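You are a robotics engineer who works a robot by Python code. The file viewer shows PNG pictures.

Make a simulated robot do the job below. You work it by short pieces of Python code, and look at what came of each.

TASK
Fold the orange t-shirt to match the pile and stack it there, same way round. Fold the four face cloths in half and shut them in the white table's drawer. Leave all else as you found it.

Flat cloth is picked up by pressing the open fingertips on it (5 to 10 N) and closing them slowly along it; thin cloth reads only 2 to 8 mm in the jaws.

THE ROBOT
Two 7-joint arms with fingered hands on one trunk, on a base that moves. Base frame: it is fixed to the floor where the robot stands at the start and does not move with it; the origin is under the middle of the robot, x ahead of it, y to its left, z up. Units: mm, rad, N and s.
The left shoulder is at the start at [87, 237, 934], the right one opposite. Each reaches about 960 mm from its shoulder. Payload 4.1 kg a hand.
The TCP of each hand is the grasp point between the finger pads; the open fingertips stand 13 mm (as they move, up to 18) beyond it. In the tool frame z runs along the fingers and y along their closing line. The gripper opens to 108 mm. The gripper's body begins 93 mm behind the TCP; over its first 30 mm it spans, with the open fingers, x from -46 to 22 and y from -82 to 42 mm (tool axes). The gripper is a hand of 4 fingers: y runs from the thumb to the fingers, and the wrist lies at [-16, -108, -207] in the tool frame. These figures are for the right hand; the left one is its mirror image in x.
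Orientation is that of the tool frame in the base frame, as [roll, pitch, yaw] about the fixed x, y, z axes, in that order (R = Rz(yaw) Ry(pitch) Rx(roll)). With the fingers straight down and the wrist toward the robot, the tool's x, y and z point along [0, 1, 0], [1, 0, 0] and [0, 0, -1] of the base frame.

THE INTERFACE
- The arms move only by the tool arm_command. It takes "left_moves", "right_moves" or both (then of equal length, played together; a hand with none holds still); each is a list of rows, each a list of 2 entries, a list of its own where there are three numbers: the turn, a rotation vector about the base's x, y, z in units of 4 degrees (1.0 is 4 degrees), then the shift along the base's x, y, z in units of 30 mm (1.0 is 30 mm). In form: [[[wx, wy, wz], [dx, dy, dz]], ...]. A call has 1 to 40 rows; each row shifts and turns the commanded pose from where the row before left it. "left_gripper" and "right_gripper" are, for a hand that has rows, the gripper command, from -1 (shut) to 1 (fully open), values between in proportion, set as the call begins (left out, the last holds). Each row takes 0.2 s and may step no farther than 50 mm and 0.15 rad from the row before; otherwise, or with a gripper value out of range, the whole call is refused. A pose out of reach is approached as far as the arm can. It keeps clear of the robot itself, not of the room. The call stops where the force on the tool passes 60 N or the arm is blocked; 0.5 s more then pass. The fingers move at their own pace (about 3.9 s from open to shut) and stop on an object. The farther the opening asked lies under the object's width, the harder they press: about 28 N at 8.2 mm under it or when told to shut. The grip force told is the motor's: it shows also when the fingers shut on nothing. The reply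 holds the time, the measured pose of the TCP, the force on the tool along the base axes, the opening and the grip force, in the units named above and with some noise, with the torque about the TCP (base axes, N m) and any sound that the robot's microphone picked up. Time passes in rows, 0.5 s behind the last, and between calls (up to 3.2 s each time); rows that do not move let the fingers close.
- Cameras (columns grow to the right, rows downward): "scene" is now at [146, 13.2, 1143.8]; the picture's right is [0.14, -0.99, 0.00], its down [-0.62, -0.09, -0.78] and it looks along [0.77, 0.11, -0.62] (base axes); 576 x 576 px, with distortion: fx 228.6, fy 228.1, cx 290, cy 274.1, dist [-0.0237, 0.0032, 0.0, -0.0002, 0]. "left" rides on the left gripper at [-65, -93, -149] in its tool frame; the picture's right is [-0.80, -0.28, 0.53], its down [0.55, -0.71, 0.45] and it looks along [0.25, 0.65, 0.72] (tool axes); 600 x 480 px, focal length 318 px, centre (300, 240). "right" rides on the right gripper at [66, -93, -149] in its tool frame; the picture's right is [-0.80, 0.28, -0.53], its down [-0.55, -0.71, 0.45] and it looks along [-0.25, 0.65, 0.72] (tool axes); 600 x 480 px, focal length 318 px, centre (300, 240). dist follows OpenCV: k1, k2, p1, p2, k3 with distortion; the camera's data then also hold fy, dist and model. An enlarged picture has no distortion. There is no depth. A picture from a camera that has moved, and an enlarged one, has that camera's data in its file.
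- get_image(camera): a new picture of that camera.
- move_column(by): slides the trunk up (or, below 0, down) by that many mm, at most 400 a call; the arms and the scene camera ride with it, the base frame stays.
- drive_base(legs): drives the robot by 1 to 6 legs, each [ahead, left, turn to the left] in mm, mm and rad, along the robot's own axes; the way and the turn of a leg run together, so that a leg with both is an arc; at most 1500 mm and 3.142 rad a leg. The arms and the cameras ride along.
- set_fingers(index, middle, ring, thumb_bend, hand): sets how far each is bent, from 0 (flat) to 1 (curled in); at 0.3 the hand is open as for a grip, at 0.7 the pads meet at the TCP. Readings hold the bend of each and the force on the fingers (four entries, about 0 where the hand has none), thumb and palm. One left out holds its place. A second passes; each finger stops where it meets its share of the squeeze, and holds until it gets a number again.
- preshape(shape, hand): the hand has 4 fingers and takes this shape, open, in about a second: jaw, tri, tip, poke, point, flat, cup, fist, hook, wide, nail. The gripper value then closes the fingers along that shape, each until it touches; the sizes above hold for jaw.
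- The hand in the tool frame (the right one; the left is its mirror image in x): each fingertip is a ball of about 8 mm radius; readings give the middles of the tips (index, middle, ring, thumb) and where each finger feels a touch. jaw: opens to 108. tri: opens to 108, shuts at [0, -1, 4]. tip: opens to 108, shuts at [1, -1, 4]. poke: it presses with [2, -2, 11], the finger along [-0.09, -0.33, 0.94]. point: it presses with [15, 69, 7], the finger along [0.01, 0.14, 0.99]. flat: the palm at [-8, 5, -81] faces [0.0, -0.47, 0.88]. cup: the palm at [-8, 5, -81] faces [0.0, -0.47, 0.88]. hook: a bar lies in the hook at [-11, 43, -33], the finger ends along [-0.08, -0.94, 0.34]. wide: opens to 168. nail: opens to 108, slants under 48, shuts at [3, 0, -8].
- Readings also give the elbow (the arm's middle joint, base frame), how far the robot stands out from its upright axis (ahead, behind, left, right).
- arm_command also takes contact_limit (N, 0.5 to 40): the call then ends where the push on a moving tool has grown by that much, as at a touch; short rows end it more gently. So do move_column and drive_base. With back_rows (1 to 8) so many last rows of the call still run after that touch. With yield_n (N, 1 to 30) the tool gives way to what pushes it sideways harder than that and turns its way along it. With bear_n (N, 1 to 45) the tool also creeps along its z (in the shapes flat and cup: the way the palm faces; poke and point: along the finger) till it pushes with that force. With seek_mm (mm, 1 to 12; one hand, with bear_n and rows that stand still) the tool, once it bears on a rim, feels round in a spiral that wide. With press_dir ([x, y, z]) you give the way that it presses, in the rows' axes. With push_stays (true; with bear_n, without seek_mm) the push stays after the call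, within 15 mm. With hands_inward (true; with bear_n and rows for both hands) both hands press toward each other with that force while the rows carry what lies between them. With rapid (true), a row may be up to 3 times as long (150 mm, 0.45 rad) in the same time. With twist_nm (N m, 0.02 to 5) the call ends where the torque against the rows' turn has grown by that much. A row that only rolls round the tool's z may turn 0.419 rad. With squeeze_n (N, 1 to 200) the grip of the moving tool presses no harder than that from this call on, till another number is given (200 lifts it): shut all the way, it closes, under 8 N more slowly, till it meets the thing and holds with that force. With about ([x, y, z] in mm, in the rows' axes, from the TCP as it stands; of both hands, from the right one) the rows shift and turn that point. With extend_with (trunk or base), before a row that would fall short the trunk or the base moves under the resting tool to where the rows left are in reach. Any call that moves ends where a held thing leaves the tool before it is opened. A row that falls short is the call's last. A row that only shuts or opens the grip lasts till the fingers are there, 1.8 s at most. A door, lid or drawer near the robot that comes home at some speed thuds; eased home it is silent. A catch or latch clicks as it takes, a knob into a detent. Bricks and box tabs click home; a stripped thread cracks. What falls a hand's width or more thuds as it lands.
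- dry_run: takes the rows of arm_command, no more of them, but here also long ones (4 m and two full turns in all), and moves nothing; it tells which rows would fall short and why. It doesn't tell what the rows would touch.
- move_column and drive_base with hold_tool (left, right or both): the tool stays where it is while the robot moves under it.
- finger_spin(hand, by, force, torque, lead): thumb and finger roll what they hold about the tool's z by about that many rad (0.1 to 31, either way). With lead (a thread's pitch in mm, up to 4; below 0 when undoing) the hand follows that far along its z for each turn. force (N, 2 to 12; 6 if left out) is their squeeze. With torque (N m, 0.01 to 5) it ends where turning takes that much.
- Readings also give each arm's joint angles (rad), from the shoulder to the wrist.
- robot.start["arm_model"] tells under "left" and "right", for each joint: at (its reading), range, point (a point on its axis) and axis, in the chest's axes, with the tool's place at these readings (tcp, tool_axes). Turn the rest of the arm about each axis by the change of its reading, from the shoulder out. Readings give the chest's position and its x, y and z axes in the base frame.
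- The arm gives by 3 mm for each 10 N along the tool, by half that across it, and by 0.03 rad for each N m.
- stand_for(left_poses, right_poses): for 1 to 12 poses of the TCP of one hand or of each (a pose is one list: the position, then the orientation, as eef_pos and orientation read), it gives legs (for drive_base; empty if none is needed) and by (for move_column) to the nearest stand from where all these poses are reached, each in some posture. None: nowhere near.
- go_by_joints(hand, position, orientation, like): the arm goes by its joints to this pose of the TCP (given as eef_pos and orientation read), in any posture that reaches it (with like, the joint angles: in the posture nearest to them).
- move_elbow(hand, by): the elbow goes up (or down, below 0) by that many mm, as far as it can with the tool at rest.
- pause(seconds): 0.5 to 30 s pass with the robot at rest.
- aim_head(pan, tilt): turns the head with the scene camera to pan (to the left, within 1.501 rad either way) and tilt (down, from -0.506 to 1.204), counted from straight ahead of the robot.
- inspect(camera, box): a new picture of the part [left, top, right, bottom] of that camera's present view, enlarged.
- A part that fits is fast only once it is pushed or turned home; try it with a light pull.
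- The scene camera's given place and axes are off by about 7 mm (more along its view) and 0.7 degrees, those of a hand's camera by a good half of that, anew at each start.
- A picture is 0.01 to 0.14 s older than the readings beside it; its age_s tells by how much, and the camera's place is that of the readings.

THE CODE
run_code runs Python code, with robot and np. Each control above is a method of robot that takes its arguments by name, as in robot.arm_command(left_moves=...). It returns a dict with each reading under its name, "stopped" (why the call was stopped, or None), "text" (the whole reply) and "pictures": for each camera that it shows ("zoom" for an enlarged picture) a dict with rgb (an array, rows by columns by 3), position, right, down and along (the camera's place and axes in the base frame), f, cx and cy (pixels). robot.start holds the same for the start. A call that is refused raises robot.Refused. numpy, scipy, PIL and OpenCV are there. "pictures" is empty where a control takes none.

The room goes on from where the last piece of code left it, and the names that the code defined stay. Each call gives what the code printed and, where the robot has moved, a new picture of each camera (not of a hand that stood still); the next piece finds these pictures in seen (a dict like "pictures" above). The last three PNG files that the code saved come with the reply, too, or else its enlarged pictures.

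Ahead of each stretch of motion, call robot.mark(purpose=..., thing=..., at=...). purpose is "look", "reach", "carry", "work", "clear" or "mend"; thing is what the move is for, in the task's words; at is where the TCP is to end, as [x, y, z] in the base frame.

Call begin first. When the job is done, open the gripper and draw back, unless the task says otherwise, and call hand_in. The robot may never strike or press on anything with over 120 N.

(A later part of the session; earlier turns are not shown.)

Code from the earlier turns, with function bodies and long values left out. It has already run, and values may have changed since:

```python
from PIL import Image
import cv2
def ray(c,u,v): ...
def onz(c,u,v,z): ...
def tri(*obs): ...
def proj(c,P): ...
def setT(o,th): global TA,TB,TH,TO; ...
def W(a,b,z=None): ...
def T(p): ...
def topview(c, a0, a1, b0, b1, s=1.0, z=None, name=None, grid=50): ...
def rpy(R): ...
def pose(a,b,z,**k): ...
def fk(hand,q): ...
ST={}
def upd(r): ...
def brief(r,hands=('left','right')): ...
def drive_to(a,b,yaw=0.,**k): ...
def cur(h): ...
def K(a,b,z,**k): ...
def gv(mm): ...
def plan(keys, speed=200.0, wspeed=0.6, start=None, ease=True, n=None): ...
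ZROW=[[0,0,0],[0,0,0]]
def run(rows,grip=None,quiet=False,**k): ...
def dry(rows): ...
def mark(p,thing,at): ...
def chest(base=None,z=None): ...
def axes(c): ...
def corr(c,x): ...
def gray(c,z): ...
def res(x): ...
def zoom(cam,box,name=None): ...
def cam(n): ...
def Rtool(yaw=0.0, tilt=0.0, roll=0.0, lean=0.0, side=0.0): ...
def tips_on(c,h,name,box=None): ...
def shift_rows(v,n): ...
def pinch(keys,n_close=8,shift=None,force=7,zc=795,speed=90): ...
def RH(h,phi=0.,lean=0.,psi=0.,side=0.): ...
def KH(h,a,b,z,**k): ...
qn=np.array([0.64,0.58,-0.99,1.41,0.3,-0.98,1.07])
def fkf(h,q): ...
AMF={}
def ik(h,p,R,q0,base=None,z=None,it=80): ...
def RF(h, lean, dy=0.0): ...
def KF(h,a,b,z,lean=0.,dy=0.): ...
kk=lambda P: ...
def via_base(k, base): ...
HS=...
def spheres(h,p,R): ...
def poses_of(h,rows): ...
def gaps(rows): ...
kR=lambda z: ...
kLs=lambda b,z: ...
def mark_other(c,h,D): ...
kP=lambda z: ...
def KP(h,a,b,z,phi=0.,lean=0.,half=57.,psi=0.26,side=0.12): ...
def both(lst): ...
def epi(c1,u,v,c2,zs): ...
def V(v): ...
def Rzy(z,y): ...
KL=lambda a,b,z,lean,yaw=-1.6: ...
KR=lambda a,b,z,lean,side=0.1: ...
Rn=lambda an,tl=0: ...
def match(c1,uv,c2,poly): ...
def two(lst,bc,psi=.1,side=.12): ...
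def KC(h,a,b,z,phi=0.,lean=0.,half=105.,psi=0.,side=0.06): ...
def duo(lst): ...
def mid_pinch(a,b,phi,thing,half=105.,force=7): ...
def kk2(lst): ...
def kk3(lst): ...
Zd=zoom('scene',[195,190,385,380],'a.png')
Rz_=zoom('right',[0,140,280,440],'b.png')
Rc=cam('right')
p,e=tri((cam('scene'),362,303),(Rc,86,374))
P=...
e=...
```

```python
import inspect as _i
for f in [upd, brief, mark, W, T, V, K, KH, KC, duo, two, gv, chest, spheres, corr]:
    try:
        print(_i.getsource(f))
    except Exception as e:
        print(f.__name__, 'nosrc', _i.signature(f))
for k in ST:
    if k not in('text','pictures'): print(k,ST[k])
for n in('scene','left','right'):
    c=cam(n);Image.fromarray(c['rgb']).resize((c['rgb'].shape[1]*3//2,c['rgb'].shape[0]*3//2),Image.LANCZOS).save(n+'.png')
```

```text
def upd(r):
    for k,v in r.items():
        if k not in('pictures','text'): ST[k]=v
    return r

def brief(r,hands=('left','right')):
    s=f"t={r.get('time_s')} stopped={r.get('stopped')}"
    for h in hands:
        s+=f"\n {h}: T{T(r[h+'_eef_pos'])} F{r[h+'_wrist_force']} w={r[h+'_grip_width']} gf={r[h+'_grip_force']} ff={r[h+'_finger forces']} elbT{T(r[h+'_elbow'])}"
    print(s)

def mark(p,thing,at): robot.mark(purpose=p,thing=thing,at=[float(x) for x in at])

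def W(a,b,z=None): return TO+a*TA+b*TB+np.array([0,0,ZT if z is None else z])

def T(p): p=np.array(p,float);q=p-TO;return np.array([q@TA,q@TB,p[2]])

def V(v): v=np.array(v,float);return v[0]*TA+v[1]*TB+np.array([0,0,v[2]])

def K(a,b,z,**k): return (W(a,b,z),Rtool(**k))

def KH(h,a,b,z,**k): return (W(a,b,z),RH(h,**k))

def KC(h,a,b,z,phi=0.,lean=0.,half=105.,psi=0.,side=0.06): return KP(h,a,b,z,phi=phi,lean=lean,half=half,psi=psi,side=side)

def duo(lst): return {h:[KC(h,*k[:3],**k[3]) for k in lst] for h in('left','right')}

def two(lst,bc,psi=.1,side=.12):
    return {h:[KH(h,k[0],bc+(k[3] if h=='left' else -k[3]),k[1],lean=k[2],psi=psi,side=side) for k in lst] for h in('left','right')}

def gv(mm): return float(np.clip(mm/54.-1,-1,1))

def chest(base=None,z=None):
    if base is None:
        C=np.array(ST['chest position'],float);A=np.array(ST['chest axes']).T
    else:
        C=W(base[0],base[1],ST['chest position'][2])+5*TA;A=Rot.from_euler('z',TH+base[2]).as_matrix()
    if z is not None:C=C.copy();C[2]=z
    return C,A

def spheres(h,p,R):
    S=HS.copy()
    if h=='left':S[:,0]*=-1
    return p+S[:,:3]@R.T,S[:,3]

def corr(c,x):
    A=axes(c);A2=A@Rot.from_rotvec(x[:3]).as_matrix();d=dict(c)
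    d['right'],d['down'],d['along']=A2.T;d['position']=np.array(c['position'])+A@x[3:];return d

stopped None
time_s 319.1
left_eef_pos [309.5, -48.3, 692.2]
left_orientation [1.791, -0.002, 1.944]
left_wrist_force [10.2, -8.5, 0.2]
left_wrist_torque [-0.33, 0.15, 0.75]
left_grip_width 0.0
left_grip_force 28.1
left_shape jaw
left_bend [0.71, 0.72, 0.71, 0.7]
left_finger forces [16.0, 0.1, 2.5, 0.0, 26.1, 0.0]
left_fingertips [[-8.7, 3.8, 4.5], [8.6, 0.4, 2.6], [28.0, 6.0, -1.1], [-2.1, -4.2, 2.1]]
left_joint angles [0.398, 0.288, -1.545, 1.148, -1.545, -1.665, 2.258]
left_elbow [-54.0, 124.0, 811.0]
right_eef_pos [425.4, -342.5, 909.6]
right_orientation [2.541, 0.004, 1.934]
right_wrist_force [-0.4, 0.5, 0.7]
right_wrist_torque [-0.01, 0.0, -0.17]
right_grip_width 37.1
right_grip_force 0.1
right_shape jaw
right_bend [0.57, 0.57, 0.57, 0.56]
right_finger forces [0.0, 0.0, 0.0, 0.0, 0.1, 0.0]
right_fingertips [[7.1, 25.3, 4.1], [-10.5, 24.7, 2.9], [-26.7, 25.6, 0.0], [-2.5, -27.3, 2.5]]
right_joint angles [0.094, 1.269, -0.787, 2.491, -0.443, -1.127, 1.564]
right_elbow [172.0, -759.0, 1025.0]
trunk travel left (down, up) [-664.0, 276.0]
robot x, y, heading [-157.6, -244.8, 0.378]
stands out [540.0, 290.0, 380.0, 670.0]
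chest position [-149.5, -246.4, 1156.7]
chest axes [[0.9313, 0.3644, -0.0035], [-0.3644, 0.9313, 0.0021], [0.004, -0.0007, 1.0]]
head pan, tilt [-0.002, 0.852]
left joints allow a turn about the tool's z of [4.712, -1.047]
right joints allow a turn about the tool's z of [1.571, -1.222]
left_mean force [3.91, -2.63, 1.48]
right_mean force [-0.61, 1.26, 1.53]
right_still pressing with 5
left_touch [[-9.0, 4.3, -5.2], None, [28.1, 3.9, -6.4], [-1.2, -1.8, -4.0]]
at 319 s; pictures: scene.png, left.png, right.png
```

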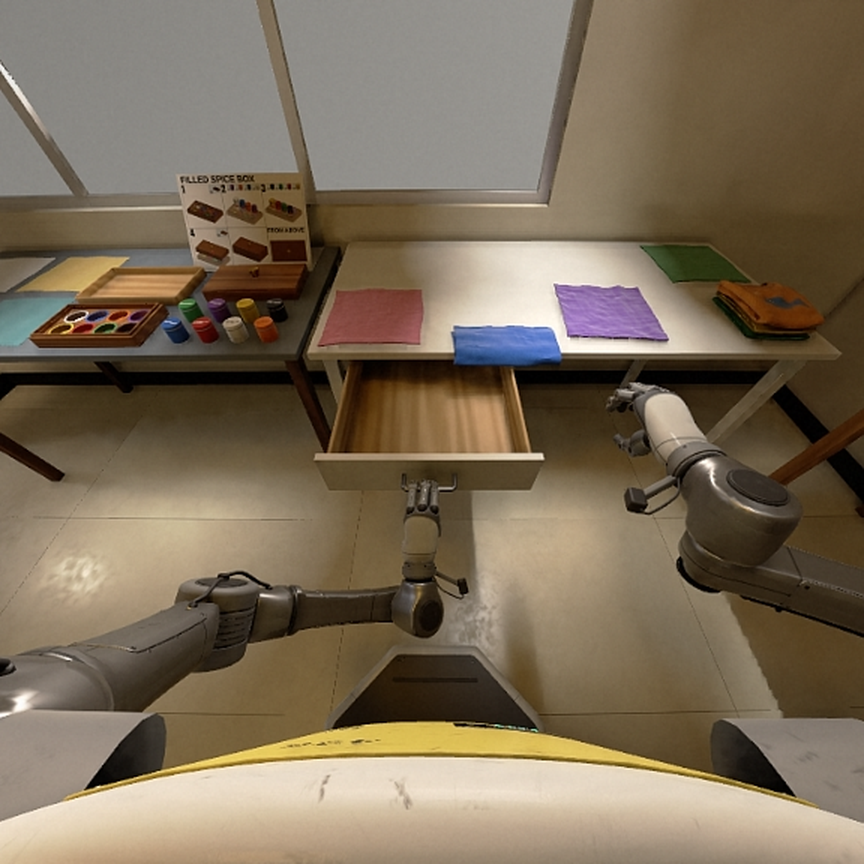

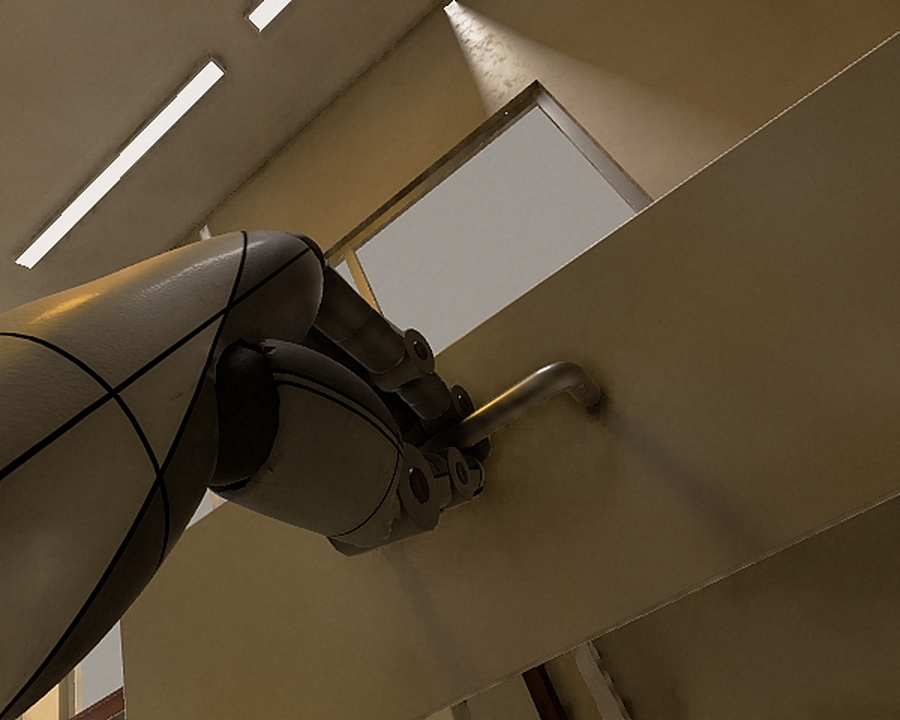

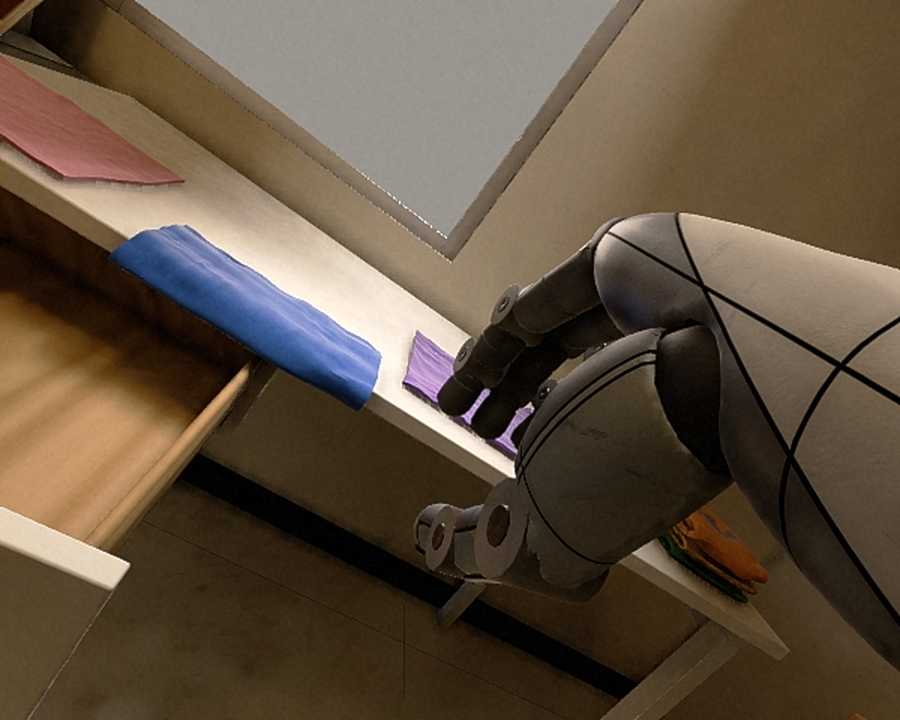

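```python
print(HS)
print(TH,TO,TA,TB)
Zr=zoom('right',[40,120,300,328],'a.png')
Zs=zoom('scene',[200,170,400,370],'b.png')
print(Zr['rgb'].shape,Zs['rgb'].shape)
```

```text
[[   9.   20.    0.    9.]
 [ -28.   20.   -3.    9.]
 [   0.  -20.    0.    9.]
 [  14.   45.  -45.   14.]
 [ -38.   45.  -45.   14.]
 [  -5.  -45.  -45.   16.]
 [  12.   30.  -85.   18.]
 [ -36.   30.  -85.   18.]
 [ -12.  -10. -105.   40.]
 [  -8.  -55. -100.   26.]
 [ -14.  -55. -145.   38.]
 [  66.  -95. -155.   24.]
 [  40. -105. -175.   12.]
 [ -16. -108. -207.   52.]]
0.37344260265266704 [503.21 376.55   0.  ] [0.93 0.36 0.  ] [-0.36  0.93  0.  ]
(480, 600, 3) (576, 576, 3)
at 319 s; pictures: a.png, b.png
```

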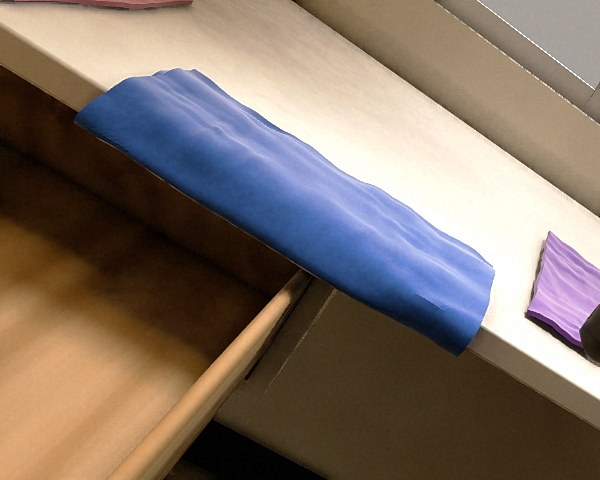

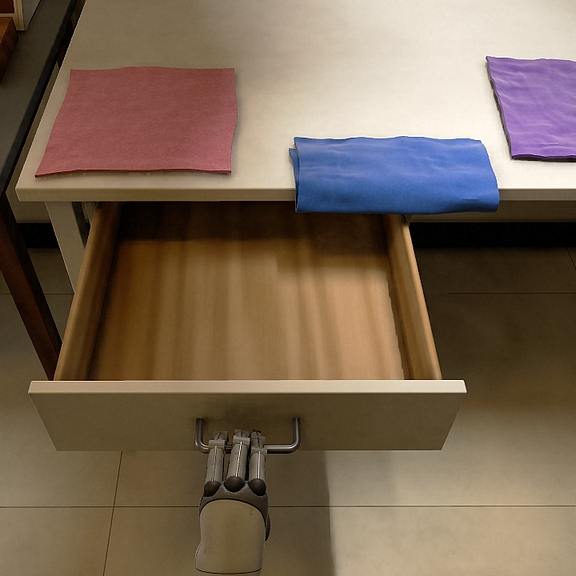

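```python
for nm,p1,p2 in [('crestL',(76,122),(297,212)),('crestR',(459,356),(497,210)),('farL',(195,69),(294,138)),('farR',(494,265),(480,140))]:
    p,e=tri((Zr,*p1),(Zs,*p2));print(nm,T(p),np.round(e,1))
def chk(base,z,seq):
    for h in('left','right'):
        q=np.array(ST['right_joint angles']) if h=='right' else QL0
        o=[]
        for nm,k in seq:
            p,R=KC(h,*k[:3],**k[3]);q,e,el,m=ik(h,p,R,q,base=base,z=z)
            o.append(f"{nm}:e{e:.0f}/m{m:.2f}/el{el[0]:.0f},{el[1]:.0f},{el[2]:.0f}")
        print(base,z,h,' '.join(o))
print({h:AMF[h]['rg'].round(2).tolist() for h in AMF})
QL0=np.array(ST['right_joint angles'])
for h in AMF: print(h,AMF[h]['a'].round(2).tolist(),AMF[h]['at'],AMF[h]['p'].round(0).tolist())
```

```text
crestL [ -30.8  -387.46  765.24] [0.5 0.5]
crestR [ -24.18 -658.28  764.01] [1.8 1.8]
farL [ 101.2  -386.75  791.27] [0.2 0.2]
farR [  93.91 -655.18  794.96] [0.4 0.4]
{'left': [[-1.15, 2.97], [-0.4, 2.57], [-2.57, 2.57], [0.03, 2.51], [-2.86, 2.86], [-2.01, 2.01], [-3.0, 3.0]], 'right': [[-1.15, 2.97], [-0.4, 2.57], [-2.57, 2.57], [0.03, 2.51], [-2.86, 2.86], [-2.01, 2.01], [-3.0, 3.0]]}
left [[0.0, -0.96, -0.3], [0.64, -0.23, 0.73], [-0.39, -0.92, 0.05], [0.38, -0.21, -0.9], [-0.42, 0.83, -0.38], [-0.66, -0.56, -0.5], [-0.61, -0.0, 0.8]] [ 0.87  1.34 -0.37  2.24  1.25 -1.62  0.98] [[66.0, 165.0, 1.0], [83.0, 236.0, 8.0], [128.0, 342.0, 2.0], [258.0, 578.0, 2.0], [328.0, 507.0, 49.0], [464.0, 358.0, 166.0], [498.0, 358.0, 122.0]]
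right [[-0.0, -0.96, 0.29], [-0.41, -0.27, -0.87], [0.69, -0.71, -0.11], [-0.2, -0.33, 0.92], [0.34, 0.86, 0.38], [-0.69, 0.51, -0.52], [0.61, 0.0, -0.79]] [ 1.15  1.01 -0.68  2.   -2.11  1.67 -2.1 ] [[66.0, -166.0, 0.0], [86.0, -236.0, 13.0], [166.0, -318.0, 1.0], [374.0, -489.0, -16.0], [438.0, -411.0, 27.0], [470.0, -186.0, 79.0], [503.0, -185.0, 35.0]]
at 319 s; pictures: none, as the robot has not moved
```

```python
seq=[('pre',(-90,-520,815,dict(lean=.8))),('grip',(-14,-520,790,dict(lean=.8))),('up',(-40,-480,925,dict(lean=.3))),('tr',(-170,-340,860,dict(lean=0))),
('land',(-240,-322,765,dict(lean=-.15))),('end',(-120,-322,665,dict(lean=-.45))),('out',(-110,-300,830,dict(lean=-.1))),('red',(154,-159,795,dict(lean=0.))),('redup',(120,-170,935,dict(lean=0.)))]
for base in[(-610,-300,0),(-640,-300,0)]:
    for z in(1230,1280,1320):chk(base,z,seq)
```

```text
(-610, -300, 0) 1230 left pre:e0/m0.43/el-444,-82,858 grip:e0/m0.43/el-383,-89,878 up:e0/m0.38/el-339,-103,901 tr:e0/m0.23/el-504,-85,849 land:e0/m0.27/el-580,-29,850 end:e0/m0.62/el-335,80,933 out:e0/m0.26/el-287,161,1033 red:e0/m1.12/el-249,138,1058 redup:e0/m0.75/el-246,188,1146
(-610, -300, 0) 1230 right pre:e0/m0.69/el-615,-778,938 grip:e0/m0.79/el-542,-766,920 up:e0/m0.22/el-420,-874,1081 tr:e0/m0.04/el-376,-786,981 land:e0/m0.17/el-480,-741,908 end:e0/m0.72/el-318,-729,973 out:e0/m0.26/el-281,-763,1040 red:e0/m0.62/el-189,-535,1046 redup:e0/m0.72/el-153,-603,1144
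(-610, -300, 0) 1280 left pre:e0/m0.43/el-444,-82,908 grip:e0/m0.41/el-383,-97,929 up:e0/m0.44/el-354,-85,942 tr:e0/m0.31/el-514,-35,898 land:e0/m0.39/el-572,15,906 end:e0/m0.71/el-357,56,960 out:e0/m0.39/el-340,140,1016 red:e0/m1.04/el-259,111,1069 redup:e0/m0.82/el-256,175,1147
(-610, -300, 0) 1280 right pre:e0/m0.60/el-550,-831,1030 grip:e0/m0.50/el-481,-812,1015 up:e0/m0.32/el-428,-866,1107 tr:e0/m0.17/el-438,-759,981 land:e0/m0.31/el-526,-716,939 end:e0/m0.78/el-351,-699,982 out:e0/m0.38/el-332,-744,1024 red:e0/m0.54/el-205,-511,1073 redup:e0/m0.74/el-170,-592,1143
(-610, -300, 0) 1320 left pre:e0/m0.42/el-440,-88,950 grip:e0/m0.38/el-380,-110,972 up:e0/m0.47/el-364,-74,976 tr:e0/m0.39/el-514,-1,942 land:e0/m0.49/el-562,39,951 end:e0/m0.76/el-365,37,990 out:e0/m0.49/el-379,118,1019 red:e0/m0.95/el-265,86,1084 redup:e0/m0.88/el-267,160,1148
(-610, -300, 0) 1320 right pre:e0/m0.47/el-516,-832,1073 grip:e0/m0.36/el-449,-807,1059 up:e0/m0.41/el-436,-855,1125 tr:e0/m0.27/el-467,-746,1004 land:e0/m0.43/el-537,-710,976 end:e0/m0.85/el-367,-674,1002 out:e0/m0.49/el-374,-721,1022 red:e0/m0.47/el-215,-486,1103 redup:e0/m0.75/el-185,-582,1148
(-640, -300, 0) 1230 left pre:e0/m0.43/el-448,-83,866 grip:e0/m0.43/el-390,-93,889 up:e0/m0.41/el-337,-88,920 tr:e0/m0.24/el-489,-51,854 land:e0/m0.32/el-569,-11,850 end:e0/m0.67/el-343,72,945 out:e0/m0.34/el-304,157,1045 red:e0/m1.08/el-260,114,1063 redup:e0/m0.87/el-261,170,1143
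(-640, -300, 0) 1230 right pre:e0/m0.74/el-639,-714,895 grip:e0/m0.70/el-570,-649,862 up:e0/m0.29/el-435,-860,1061 tr:e0/m0.10/el-378,-792,1007 land:e0/m0.21/el-451,-762,939 end:e0/m0.79/el-326,-719,985 out:e0/m0.34/el-299,-758,1051 red:e0/m0.57/el-212,-508,1061 redup:e0/m0.77/el-181,-585,1142
(-640, -300, 0) 1280 left pre:e0/m0.43/el-449,-85,915 grip:e0/m0.40/el-391,-104,940 up:e0/m0.48/el-353,-75,959 tr:e0/m0.36/el-496,-4,908 land:e0/m0.43/el-561,30,908 end:e0/m0.76/el-362,48,972 out:e0/m0.46/el-347,138,1033 red:e0/m0.99/el-267,87,1079 redup:e0/m0.94/el-270,157,1148
(-640, -300, 0) 1280 right pre:e0/m0.61/el-566,-819,1017 grip:e0/m0.47/el-488,-804,1013 up:e0/m0.39/el-436,-858,1108 tr:e0/m0.22/el-426,-772,1007 land:e0/m0.35/el-503,-735,956 end:e0/m0.83/el-355,-691,995 out:e0/m0.45/el-340,-742,1040 red:e0/m0.47/el-225,-477,1094 redup:e0/m0.76/el-195,-575,1148
(-640, -300, 0) 1320 left pre:e0/m0.41/el-446,-92,957 grip:e0/m0.36/el-388,-120,984 up:e0/m0.50/el-364,-68,992 tr:e0/m0.44/el-499,21,952 land:e0/m0.53/el-554,48,953 end:e0/m0.75/el-370,28,1001 out:e0/m0.56/el-381,118,1034 red:e0/m0.90/el-270,60,1098 redup:e0/m0.98/el-279,142,1152
(-640, -300, 0) 1320 right pre:e0/m0.47/el-529,-824,1065 grip:e0/m0.32/el-456,-798,1058 up:e0/m0.48/el-443,-849,1126 tr:e0/m0.32/el-458,-756,1021 land:e0/m0.47/el-527,-719,983 end:e0/m0.85/el-371,-665,1012 out:e0/m0.56/el-377,-721,1038 red:e0/m0.36/el-235,-433,1136 redup:e0/m0.73/el-204,-566,1167
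at 319 s; pictures: none, as the robot has not moved
```

```python
p,R=cur('left');pe=p+V([-48,0,6])
mark('clear','drawer',pe+np.array([0,0,143]))
r=run({'left':[ZROW]*7},grip=46,squeeze_n=15)
if r['left_grip_width']>36:
    r=run(plan({'left':[(pe,R)]},speed=110))
    if not r['stopped']:
        r=upd(robot.move_column(by=1300-ST['chest position'][2]));brief(r);print(r['chest position'])
```

```text
t=323.4 stopped=None
 left: T[-333.98 -324.68  692.  ] F[0.2, -4.8, -0.6] w=45.6 gf=0.0 ff=[0.0, 0.1, 0.0, 0.1, 0.1, 0.0] elbT[-610.38  -33.15  811.  ]
  >> ["left joints allow a turn about the tool's z of: [4.712, -0.873]"]
t=324.8 stopped=None
 left: T[-384.99 -325.21  699.3 ] F[1.7, -3.1, -0.3] w=45.6 gf=0.0 ff=[0.0, 0.0, 0.0, 0.0, 0.0, 0.0] elbT[-634.78  -21.44  804.  ]
  >> ["left joints allow a turn about the tool's z of: [4.538, -1.047]"]
t=327.1 stopped=None
 left: T[-385.27 -325.1   841.2 ] F[-0.2, -4.9, -0.2] w=45.6 gf=0.1 ff=[0.0, 0.0, 0.0, 0.0, 0.0, 0.1] elbT[-632.56  -21.24  948.  ]
 right: T[-334.49 -641.21 1052.9 ] F[-2.9, 0.0, -0.2] w=37.1 gf=0.0 ff=[0.0, 0.0, 0.1, 0.0, 0.0, 0.0] elbT[-722.66 -936.45 1168.  ]
[-150.6, -246.3, 1299.6]
at 327 s; pictures: scene, right, left
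```

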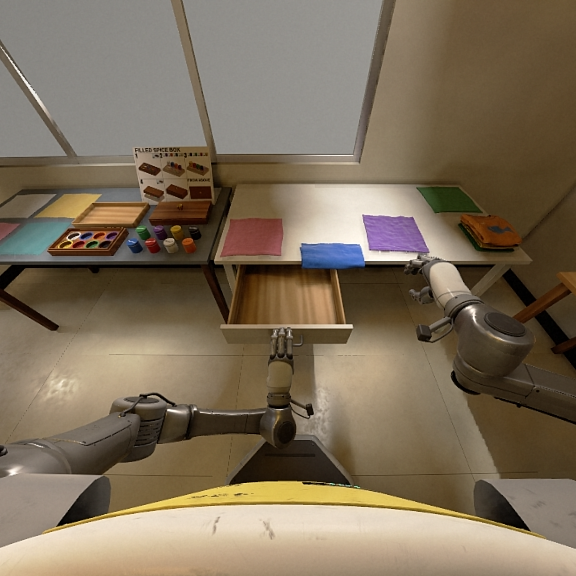

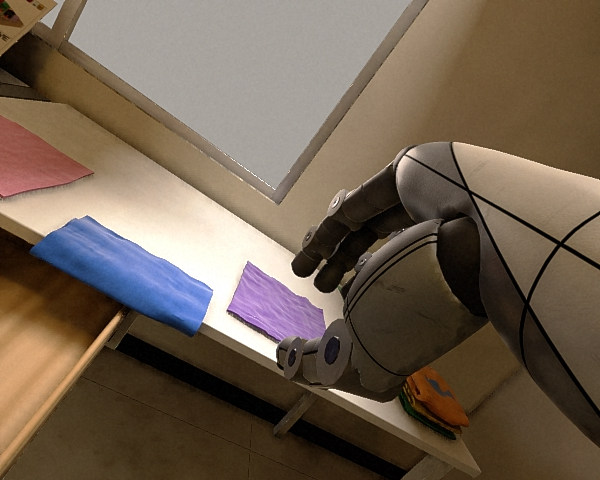

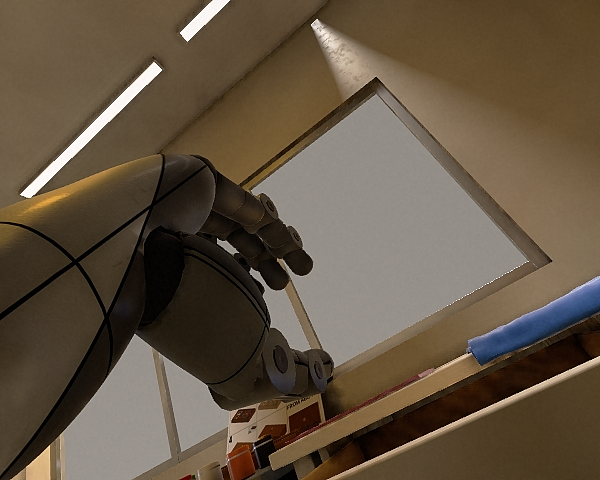

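```python
Zl=zoom('left',[440,250,600,378],'a.png')
Zs2=zoom('scene',[210,200,370,360],'b.png')
BASE=(-630,-310,0)
pre={h:[via_base(KC(h,-105,-522,815,lean=.8),BASE)] for h in('left','right')}
rows=plan(pre,speed=180);dry(rows);gaps(rows)
```

```text
DRY: every row is in reach
left fingertips at the last pose, as now bent (base frame): [[396.0, -150.0, 834.0], [390.0, -132.0, 835.0], [381.0, -117.0, 837.0], [351.0, -155.0, 791.0]]
right fingertips at the last pose, as now bent (base frame): [[463.0, -330.0, 831.0], [469.0, -347.0, 830.0], [474.0, -363.0, 833.0], [432.0, -353.0, 794.0]]
min gap 49 at 8 lowest body z 733 at 0
at 327 s; pictures: scene, a.png, b.png
```

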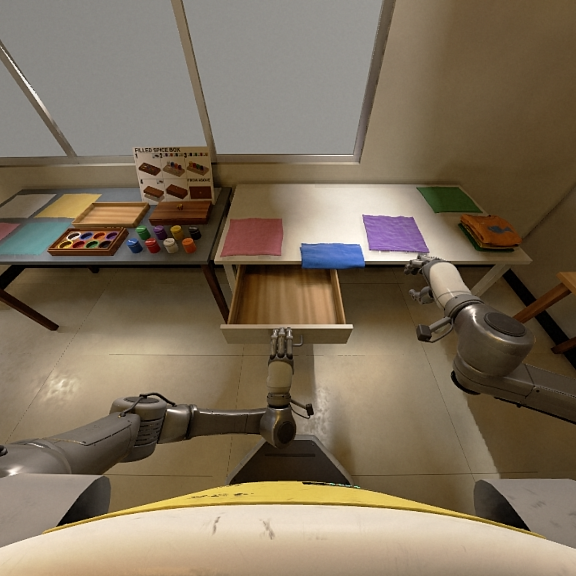

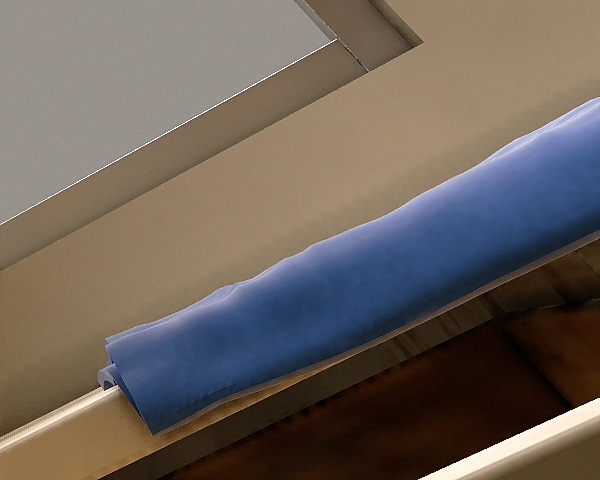

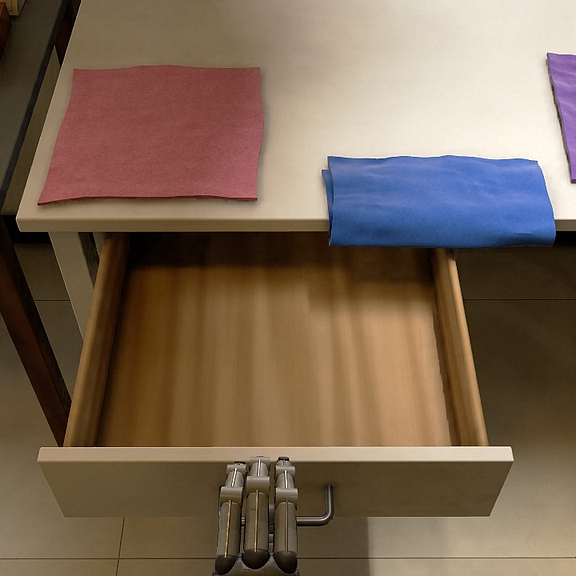

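```python
p,e=tri((Zl,153,436),(Zs2,331,246),(Zr,76,122));print(T(p),np.round(e,1))
pre={h:[via_base(KC(h,-75,-522,812,lean=.8),BASE)] for h in('left','right')}
rows=plan(pre,speed=180);d=dry(rows);gaps(rows)
mark('reach','blue face cloth',KC('right',-75,-522,812,lean=.8)[0])
if 'every row' in d['text']:
    r=run(rows,grip=76,squeeze_n=15)
    if not r['stopped']:
        r=drive_to(*BASE);brief(r)
```

```text
[ -27.23 -386.61  761.81] [2.  2.6 1.6]
DRY: every row is in reach
left fingertips at the last pose, as now bent (base frame): [[424.0, -139.0, 831.0], [418.0, -121.0, 831.0], [409.0, -106.0, 834.0], [379.0, -144.0, 788.0]]
right fingertips at the last pose, as now bent (base frame): [[491.0, -319.0, 828.0], [497.0, -336.0, 827.0], [502.0, -352.0, 830.0], [460.0, -342.0, 790.0]]
min gap 49 at 8 lowest body z 733 at 0
t=329.4 stopped=None
 left: T[-286.26 -442.19  813.  ] F[1.0, -2.8, 1.2] w=78.2 gf=0.1 ff=[0.0, 0.1, 0.0, 0.0, 0.0, 0.0] elbT[-594.49  -99.52  955.  ]
 right: T[-286.39 -650.83  811.8 ] F[-3.2, 0.3, 3.6] w=76.2 gf=0.1 ff=[0.0, 0.1, 0.0, 0.0, 0.1, 0.0] elbT[-749.06 -853.07 1032.  ]
  >> ["left joints allow a turn about the tool's z of: [2.793, -0.524]", "right joints allow a turn about the tool's z of: [1.222, -2.618]"]
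base T [-619.23 -314.52    0.  ] yaw -0.003 None
t=331.6 stopped=None
 left: T[ -68.62 -418.78  812.  ] F[-0.1, -2.2, 0.8] w=78.2 gf=0.1 ff=[0.0, 0.0, 0.0, 0.1, 0.0, 0.0] elbT[-375.36  -74.76  955.  ]
 right: T[ -69.28 -627.95  811.7 ] F[-2.9, 0.3, 4.2] w=76.2 gf=0.0 ff=[0.0, 0.0, 0.1, 0.0, 0.0, 0.0] elbT[-534.01 -827.78 1032.  ]
at 332 s; pictures: scene, right, left
```

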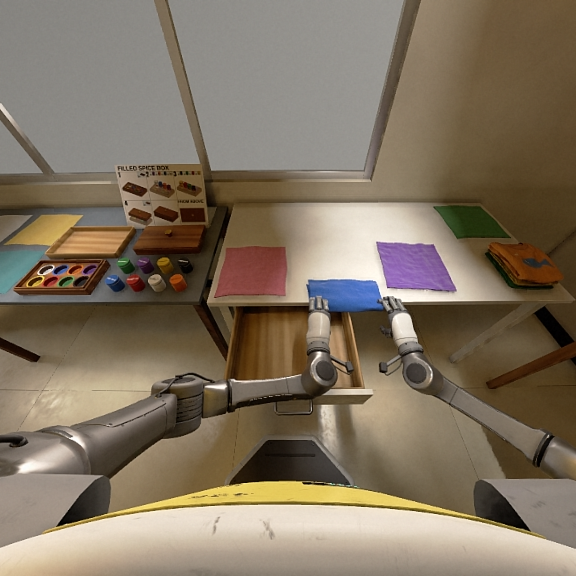

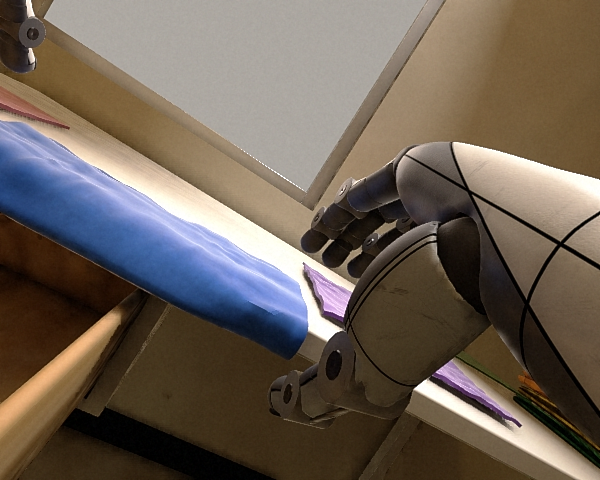

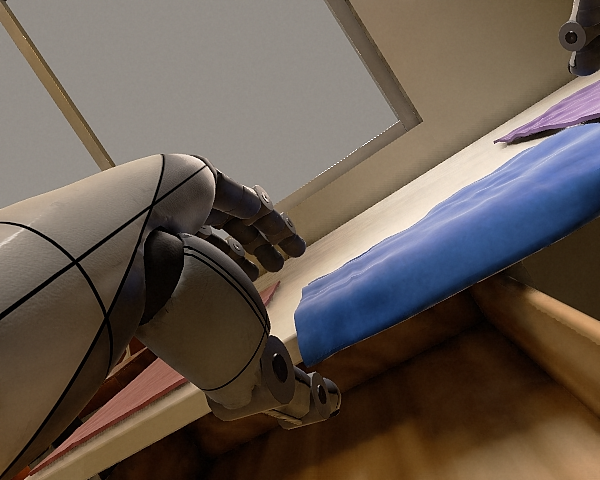

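```python
Zl3=zoom('left',[260,250,460,410],'a.png');Zr3=zoom('right',[170,240,370,400],'b.png')
Zs3=zoom('scene',[215,235,415,435],'c.png')
cl,cr=cam('left'),cam('right')
print(T(cl['position']),T(cr['position']))
p,e=tri((cl,310,365),(Zl,153,436),(Zs2,331,246),(Zr,76,122));print(T(p),np.round(e,1))
p,e=tri((cr,290,359),(Zr,459,356),(Zs2,554,244));print(T(p),np.round(e,1))
for c,Z in(('l',Zl3),('r',Zr3)):
    print(c,proj(Z,[W(-1,b,781) for b in(-370,-400,-660,-690)]).round())
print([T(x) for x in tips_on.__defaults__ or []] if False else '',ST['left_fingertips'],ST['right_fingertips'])
```

```text
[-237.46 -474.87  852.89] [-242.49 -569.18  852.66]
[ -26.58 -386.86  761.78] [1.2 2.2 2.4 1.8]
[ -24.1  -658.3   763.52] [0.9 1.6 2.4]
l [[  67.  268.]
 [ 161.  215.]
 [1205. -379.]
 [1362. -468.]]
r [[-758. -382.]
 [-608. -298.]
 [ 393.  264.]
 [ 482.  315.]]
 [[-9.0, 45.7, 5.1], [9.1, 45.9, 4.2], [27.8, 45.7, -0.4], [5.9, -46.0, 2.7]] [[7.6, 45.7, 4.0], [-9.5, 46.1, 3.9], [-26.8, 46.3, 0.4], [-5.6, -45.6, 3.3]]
at 332 s; pictures: a.png, b.png, c.png
```

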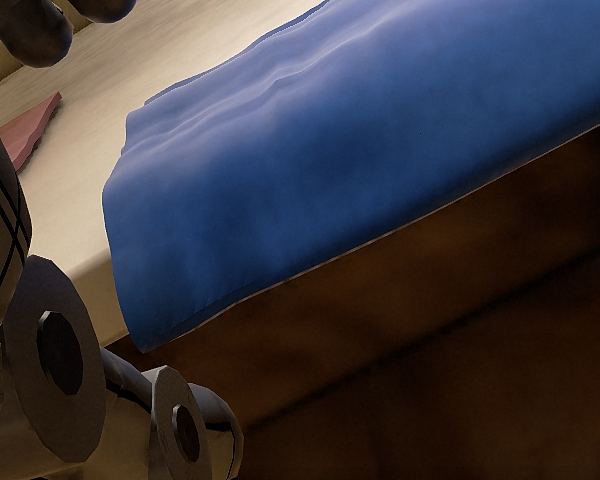

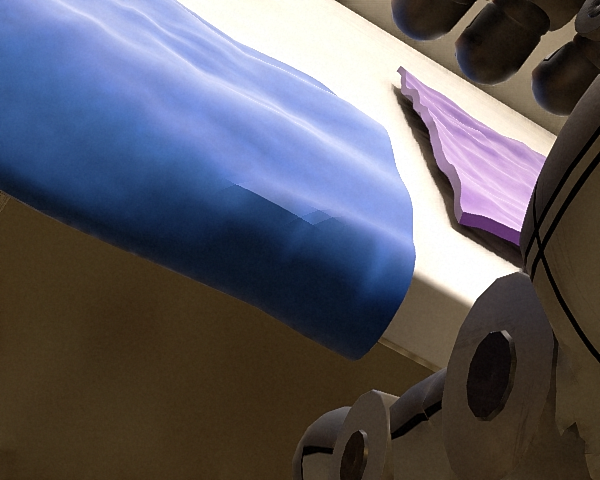

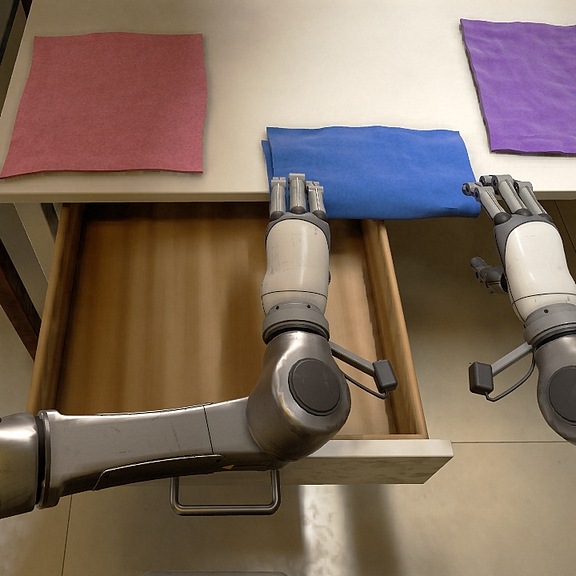

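```python
L=dict(lean=.8,half=103.)
rows=plan(duo([(-35,-522,784,L),(15,-522,782,L)]),speed=90);d=dry(rows);gaps(rows)
mark('reach','blue face cloth',KC('right',-10,-522,801,**L)[0])
if 'every row' in d['text']:
    r=run(rows)
    if not r['stopped']:
        rows=plan(duo([(5,-522,797,L),(-10,-522,801,L)]),n=13,ease=False,speed=12)
        rows={h:rows[h]+[ZROW]*3 for h in rows}
        r=run(rows,grip=0,squeeze_n=15)
        print(ST['left_fingertips'],ST['right_fingertips'])
        zoom('left',[200,200,450,400],'a.png');zoom('right',[150,200,400,400],'b.png');zoom('scene',[270,250,420,400],'c.png')
```

```text
DRY: every row is in reach
left fingertips at the last pose, as now bent (base frame): [[706.0, -4.0, 813.0], [699.0, 13.0, 812.0], [690.0, 30.0, 814.0], [640.0, -15.0, 747.0]]
right fingertips at the last pose, as now bent (base frame): [[774.0, -180.0, 813.0], [780.0, -195.0, 812.0], [785.0, -213.0, 814.0], [719.0, -215.0, 747.0]]
min gap 44 at 4 lowest body z 765 at 7
t=333.5 stopped=None
 left: T[  14.18 -418.79  782.  ] F[-0.3, -4.0, -0.2] w=78.2 gf=0.1 ff=[0.0, 0.1, 0.0, 0.0, 0.0, 0.0] elbT[-339.82 -110.17  976.  ]
 right: T[  14.02 -624.51  782.9 ] F[-2.9, -1.4, -0.1] w=76.2 gf=0.0 ff=[0.1, 0.0, 0.0, 0.0, 0.1, 0.1] elbT[-461.44 -796.07 1016.  ]
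  >> ["left joints allow a turn about the tool's z of: [3.316, -0.524]", "right joints allow a turn about the tool's z of: [1.222, -2.618]"]
t=337.1 stopped=None
 left: T[  -9.79 -419.38  801.1 ] F[2.3, -2.4, -0.2] w=0.0 gf=14.9 ff=[0.0, 0.0, 0.0, 0.0, 0.0, 0.0] elbT[-348.12  -92.95  970.  ]
 right: T[  -9.6  -625.03  800.8 ] F[1.6, 1.7, 2.0] w=0.0 gf=14.9 ff=[0.0, 0.0, 0.0, 0.0, 0.0, 0.1] elbT[-486.43 -807.76 1020.  ]
  >> ["left joints allow a turn about the tool's z of: [3.316, -0.524]", "right joints allow a turn about the tool's z of: [1.047, -2.618]"]
[[-9.0, 1.4, 4.0], [8.3, 2.9, 6.0], [27.0, 0.5, -0.3], [0.2, -14.5, 3.8]] [[7.2, 2.9, 4.5], [-8.6, 2.6, 5.0], [-26.9, 0.0, 0.0], [0.3, -13.9, 4.2]]
at 337 s; pictures: scene, right, left, a.png, b.png, c.png
```

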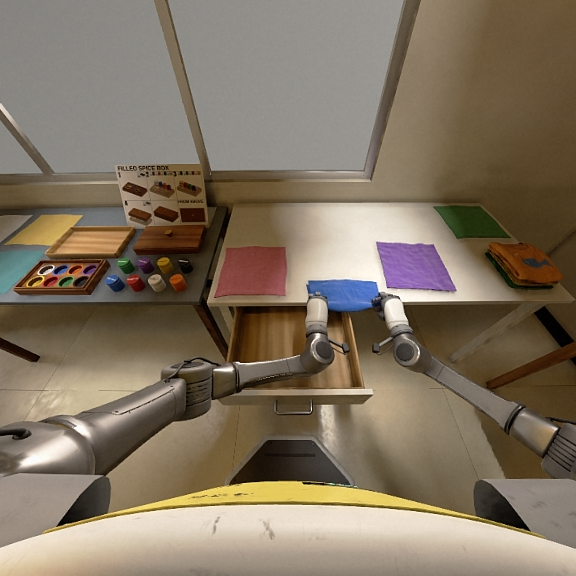

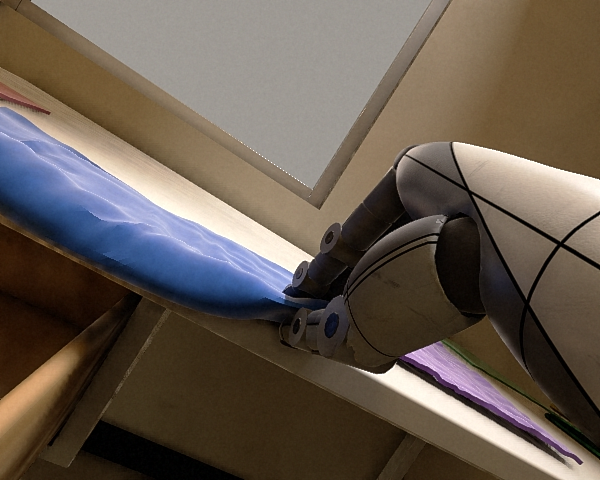

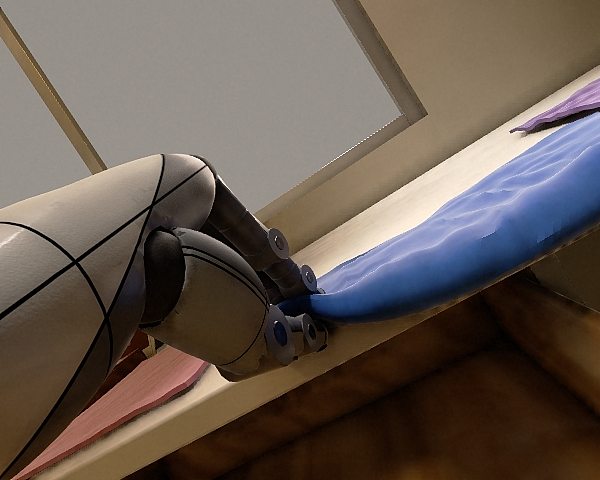

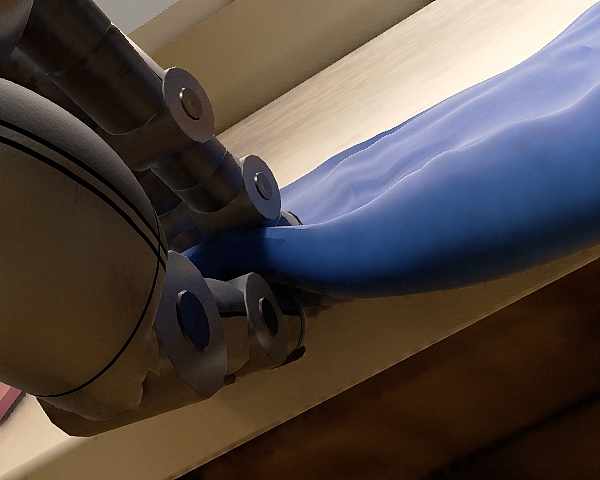

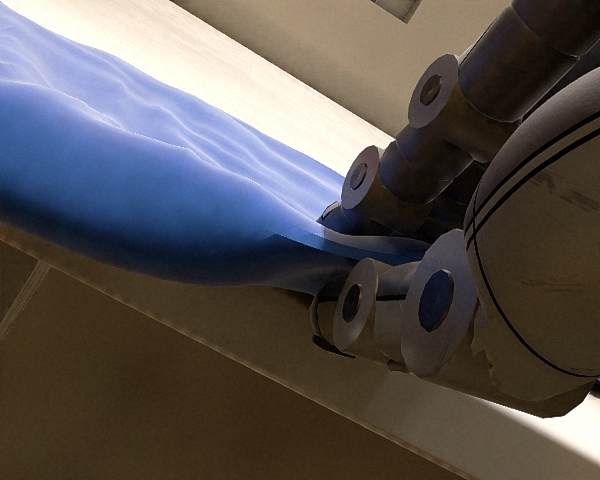

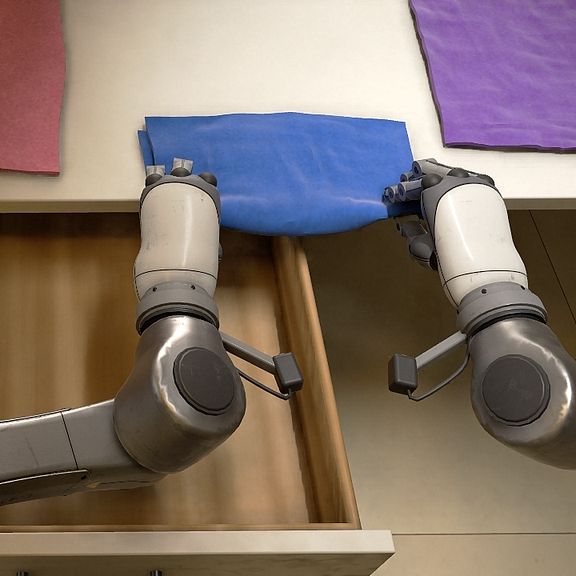

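```python
def D(lean,half=103.,phi=0.): return dict(lean=lean,half=half,phi=phi)
rows=plan(duo([(-22,-517,860,D(.58)),(-70,-470,903,D(.28)),(-170,-355,880,D(0)),(-232,-322,800,D(-.15))]),speed=170,wspeed=.55);d=dry(rows);gaps(rows)
mark('carry','blue face cloth',KC('right',-120,-322,670,**D(-.45))[0])
if 'every row' in d['text']:
    r=run(rows)
    print(ST['left_fingertips'],ST['right_fingertips'])
    zoom('scene',[205,280,385,460],'c.png')
```

```text
DRY: every row is in reach
left fingertips at the last pose, as now bent (base frame): [[372.0, 80.0, 797.0], [366.0, 96.0, 793.0], [358.0, 114.0, 799.0], [353.0, 82.0, 799.0]]
right fingertips at the last pose, as now bent (base frame): [[442.0, -97.0, 796.0], [447.0, -112.0, 794.0], [452.0, -129.0, 798.0], [429.0, -109.0, 798.0]]
min gap 45 at 2 lowest body z 797 at 0
t=341.3 stopped=None
 left: T[-231.76 -218.67  800.5 ] F[-1.2, 0.9, 0.2] w=0.0 gf=14.8 ff=[0.0, 0.1, 0.1, 0.0, 0.1, 0.1] elbT[-492.74   86.15  956.  ]
 right: T[-232.25 -425.76  800.5 ] F[-1.5, 1.3, 0.6] w=0.0 gf=15.0 ff=[0.0, 0.0, 0.0, 0.1, 0.1, 0.0] elbT[-419.08 -772.93 1013.  ]
  >> ["left joints allow a turn about the tool's z of: [5.76, -0.698]", "right joints allow a turn about the tool's z of: [0.698, -1.92]"]
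[[-9.4, 1.0, 3.5], [7.8, 1.8, 4.6], [26.6, 0.5, -0.5], [0.2, -14.5, 3.8]] [[7.1, 1.1, 3.9], [-9.2, 1.7, 4.4], [-26.9, 0.0, 0.0], [-0.3, -15.3, 3.8]]
at 341 s; pictures: scene, right, left, c.png
```

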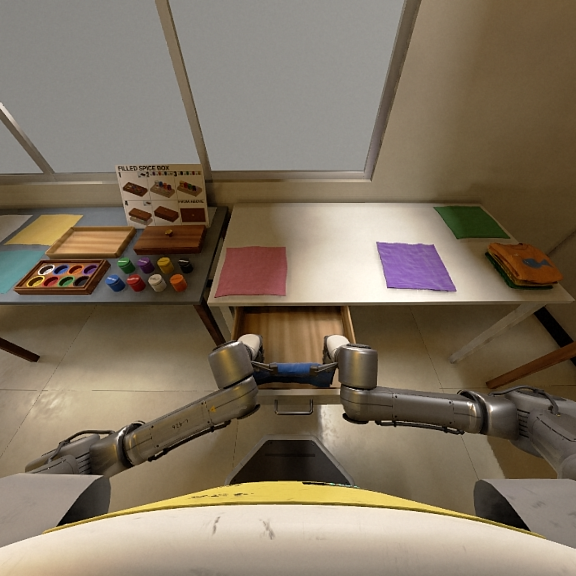

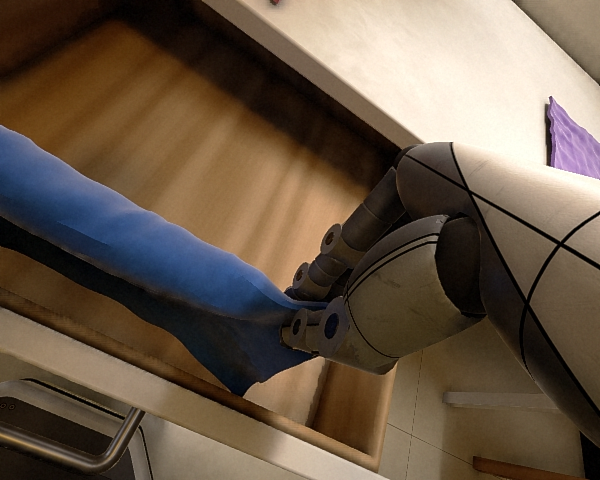

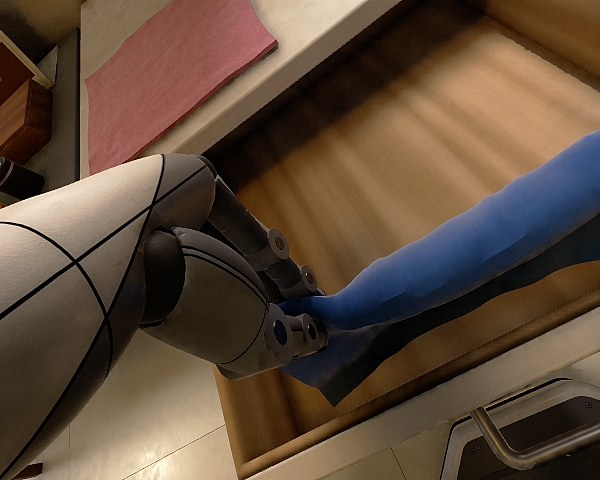

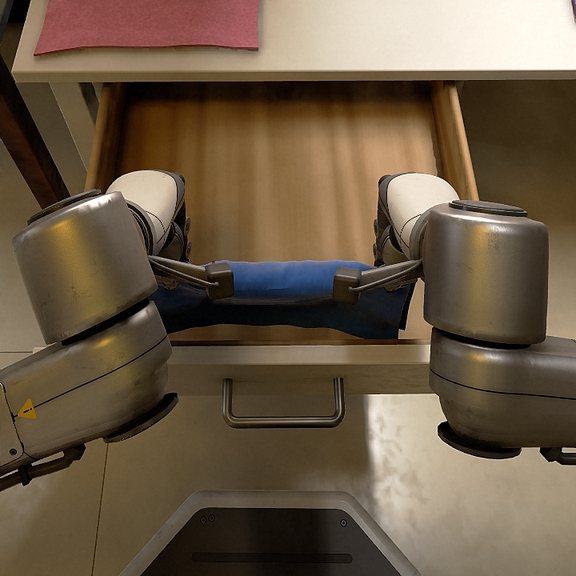

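```python
cl,cr=cam('left'),cam('right');Zs4=zoom('scene',[205,280,385,460])
print(T(cl['position']),T(cr['position']),T(Zs4['position']))
p,e=tri((cr,242,397),(Zs4,398,338));print('near layer right corner',T(p),np.round(e,1))
# floor height by stereo correlation of the wood grain
def g(I): 
    x=cv2.cvtColor(np.array(I),cv2.COLOR_RGB2GRAY).astype(np.float32);x=np.log(x+5);return cv2.GaussianBlur(x,(0,0),1.5)-cv2.GaussianBlur(x,(0,0),10)
for z in range(624,680,4):
    A=g(topview(cl,-130,-20,-400,-250,1,z=z,grid=0));B=g(topview(cr,-130,-20,-400,-250,1,z=z,grid=0))
    print(z,round(float(np.corrcoef(A.ravel(),B.ravel())[0,1]),3),end='; ')
I=Image.new('RGB',(1040,760))
I.paste(topview(cl,-330,50,-580,-60,1,z=644),(0,0));I.paste(topview(cr,-330,50,-580,-60,1,z=644),(520,0));I.paste(topview(Zs4,-330,50,-580,-60,1,z=644),(0,380));I.paste(topview(Zs4,-330,50,-580,-60,1,z=700),(520,380));I.save('a.png')
```

```text
[-296.52 -274.9   962.21] [-301.08 -364.93  964.51] [-479.41 -307.89 1495.92]
near layer right corner [-280.75 -438.2   721.86] [1.2 1.2]
624 0.626; 628 0.728; 632 0.811; 636 0.883; 640 0.927; 644 0.93; 648 0.89; 652 0.806; 656 0.699; 660 0.587; 664 0.482; 668 0.388; 672 0.31; 676 0.263;
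at 342 s; pictures: a.png
```

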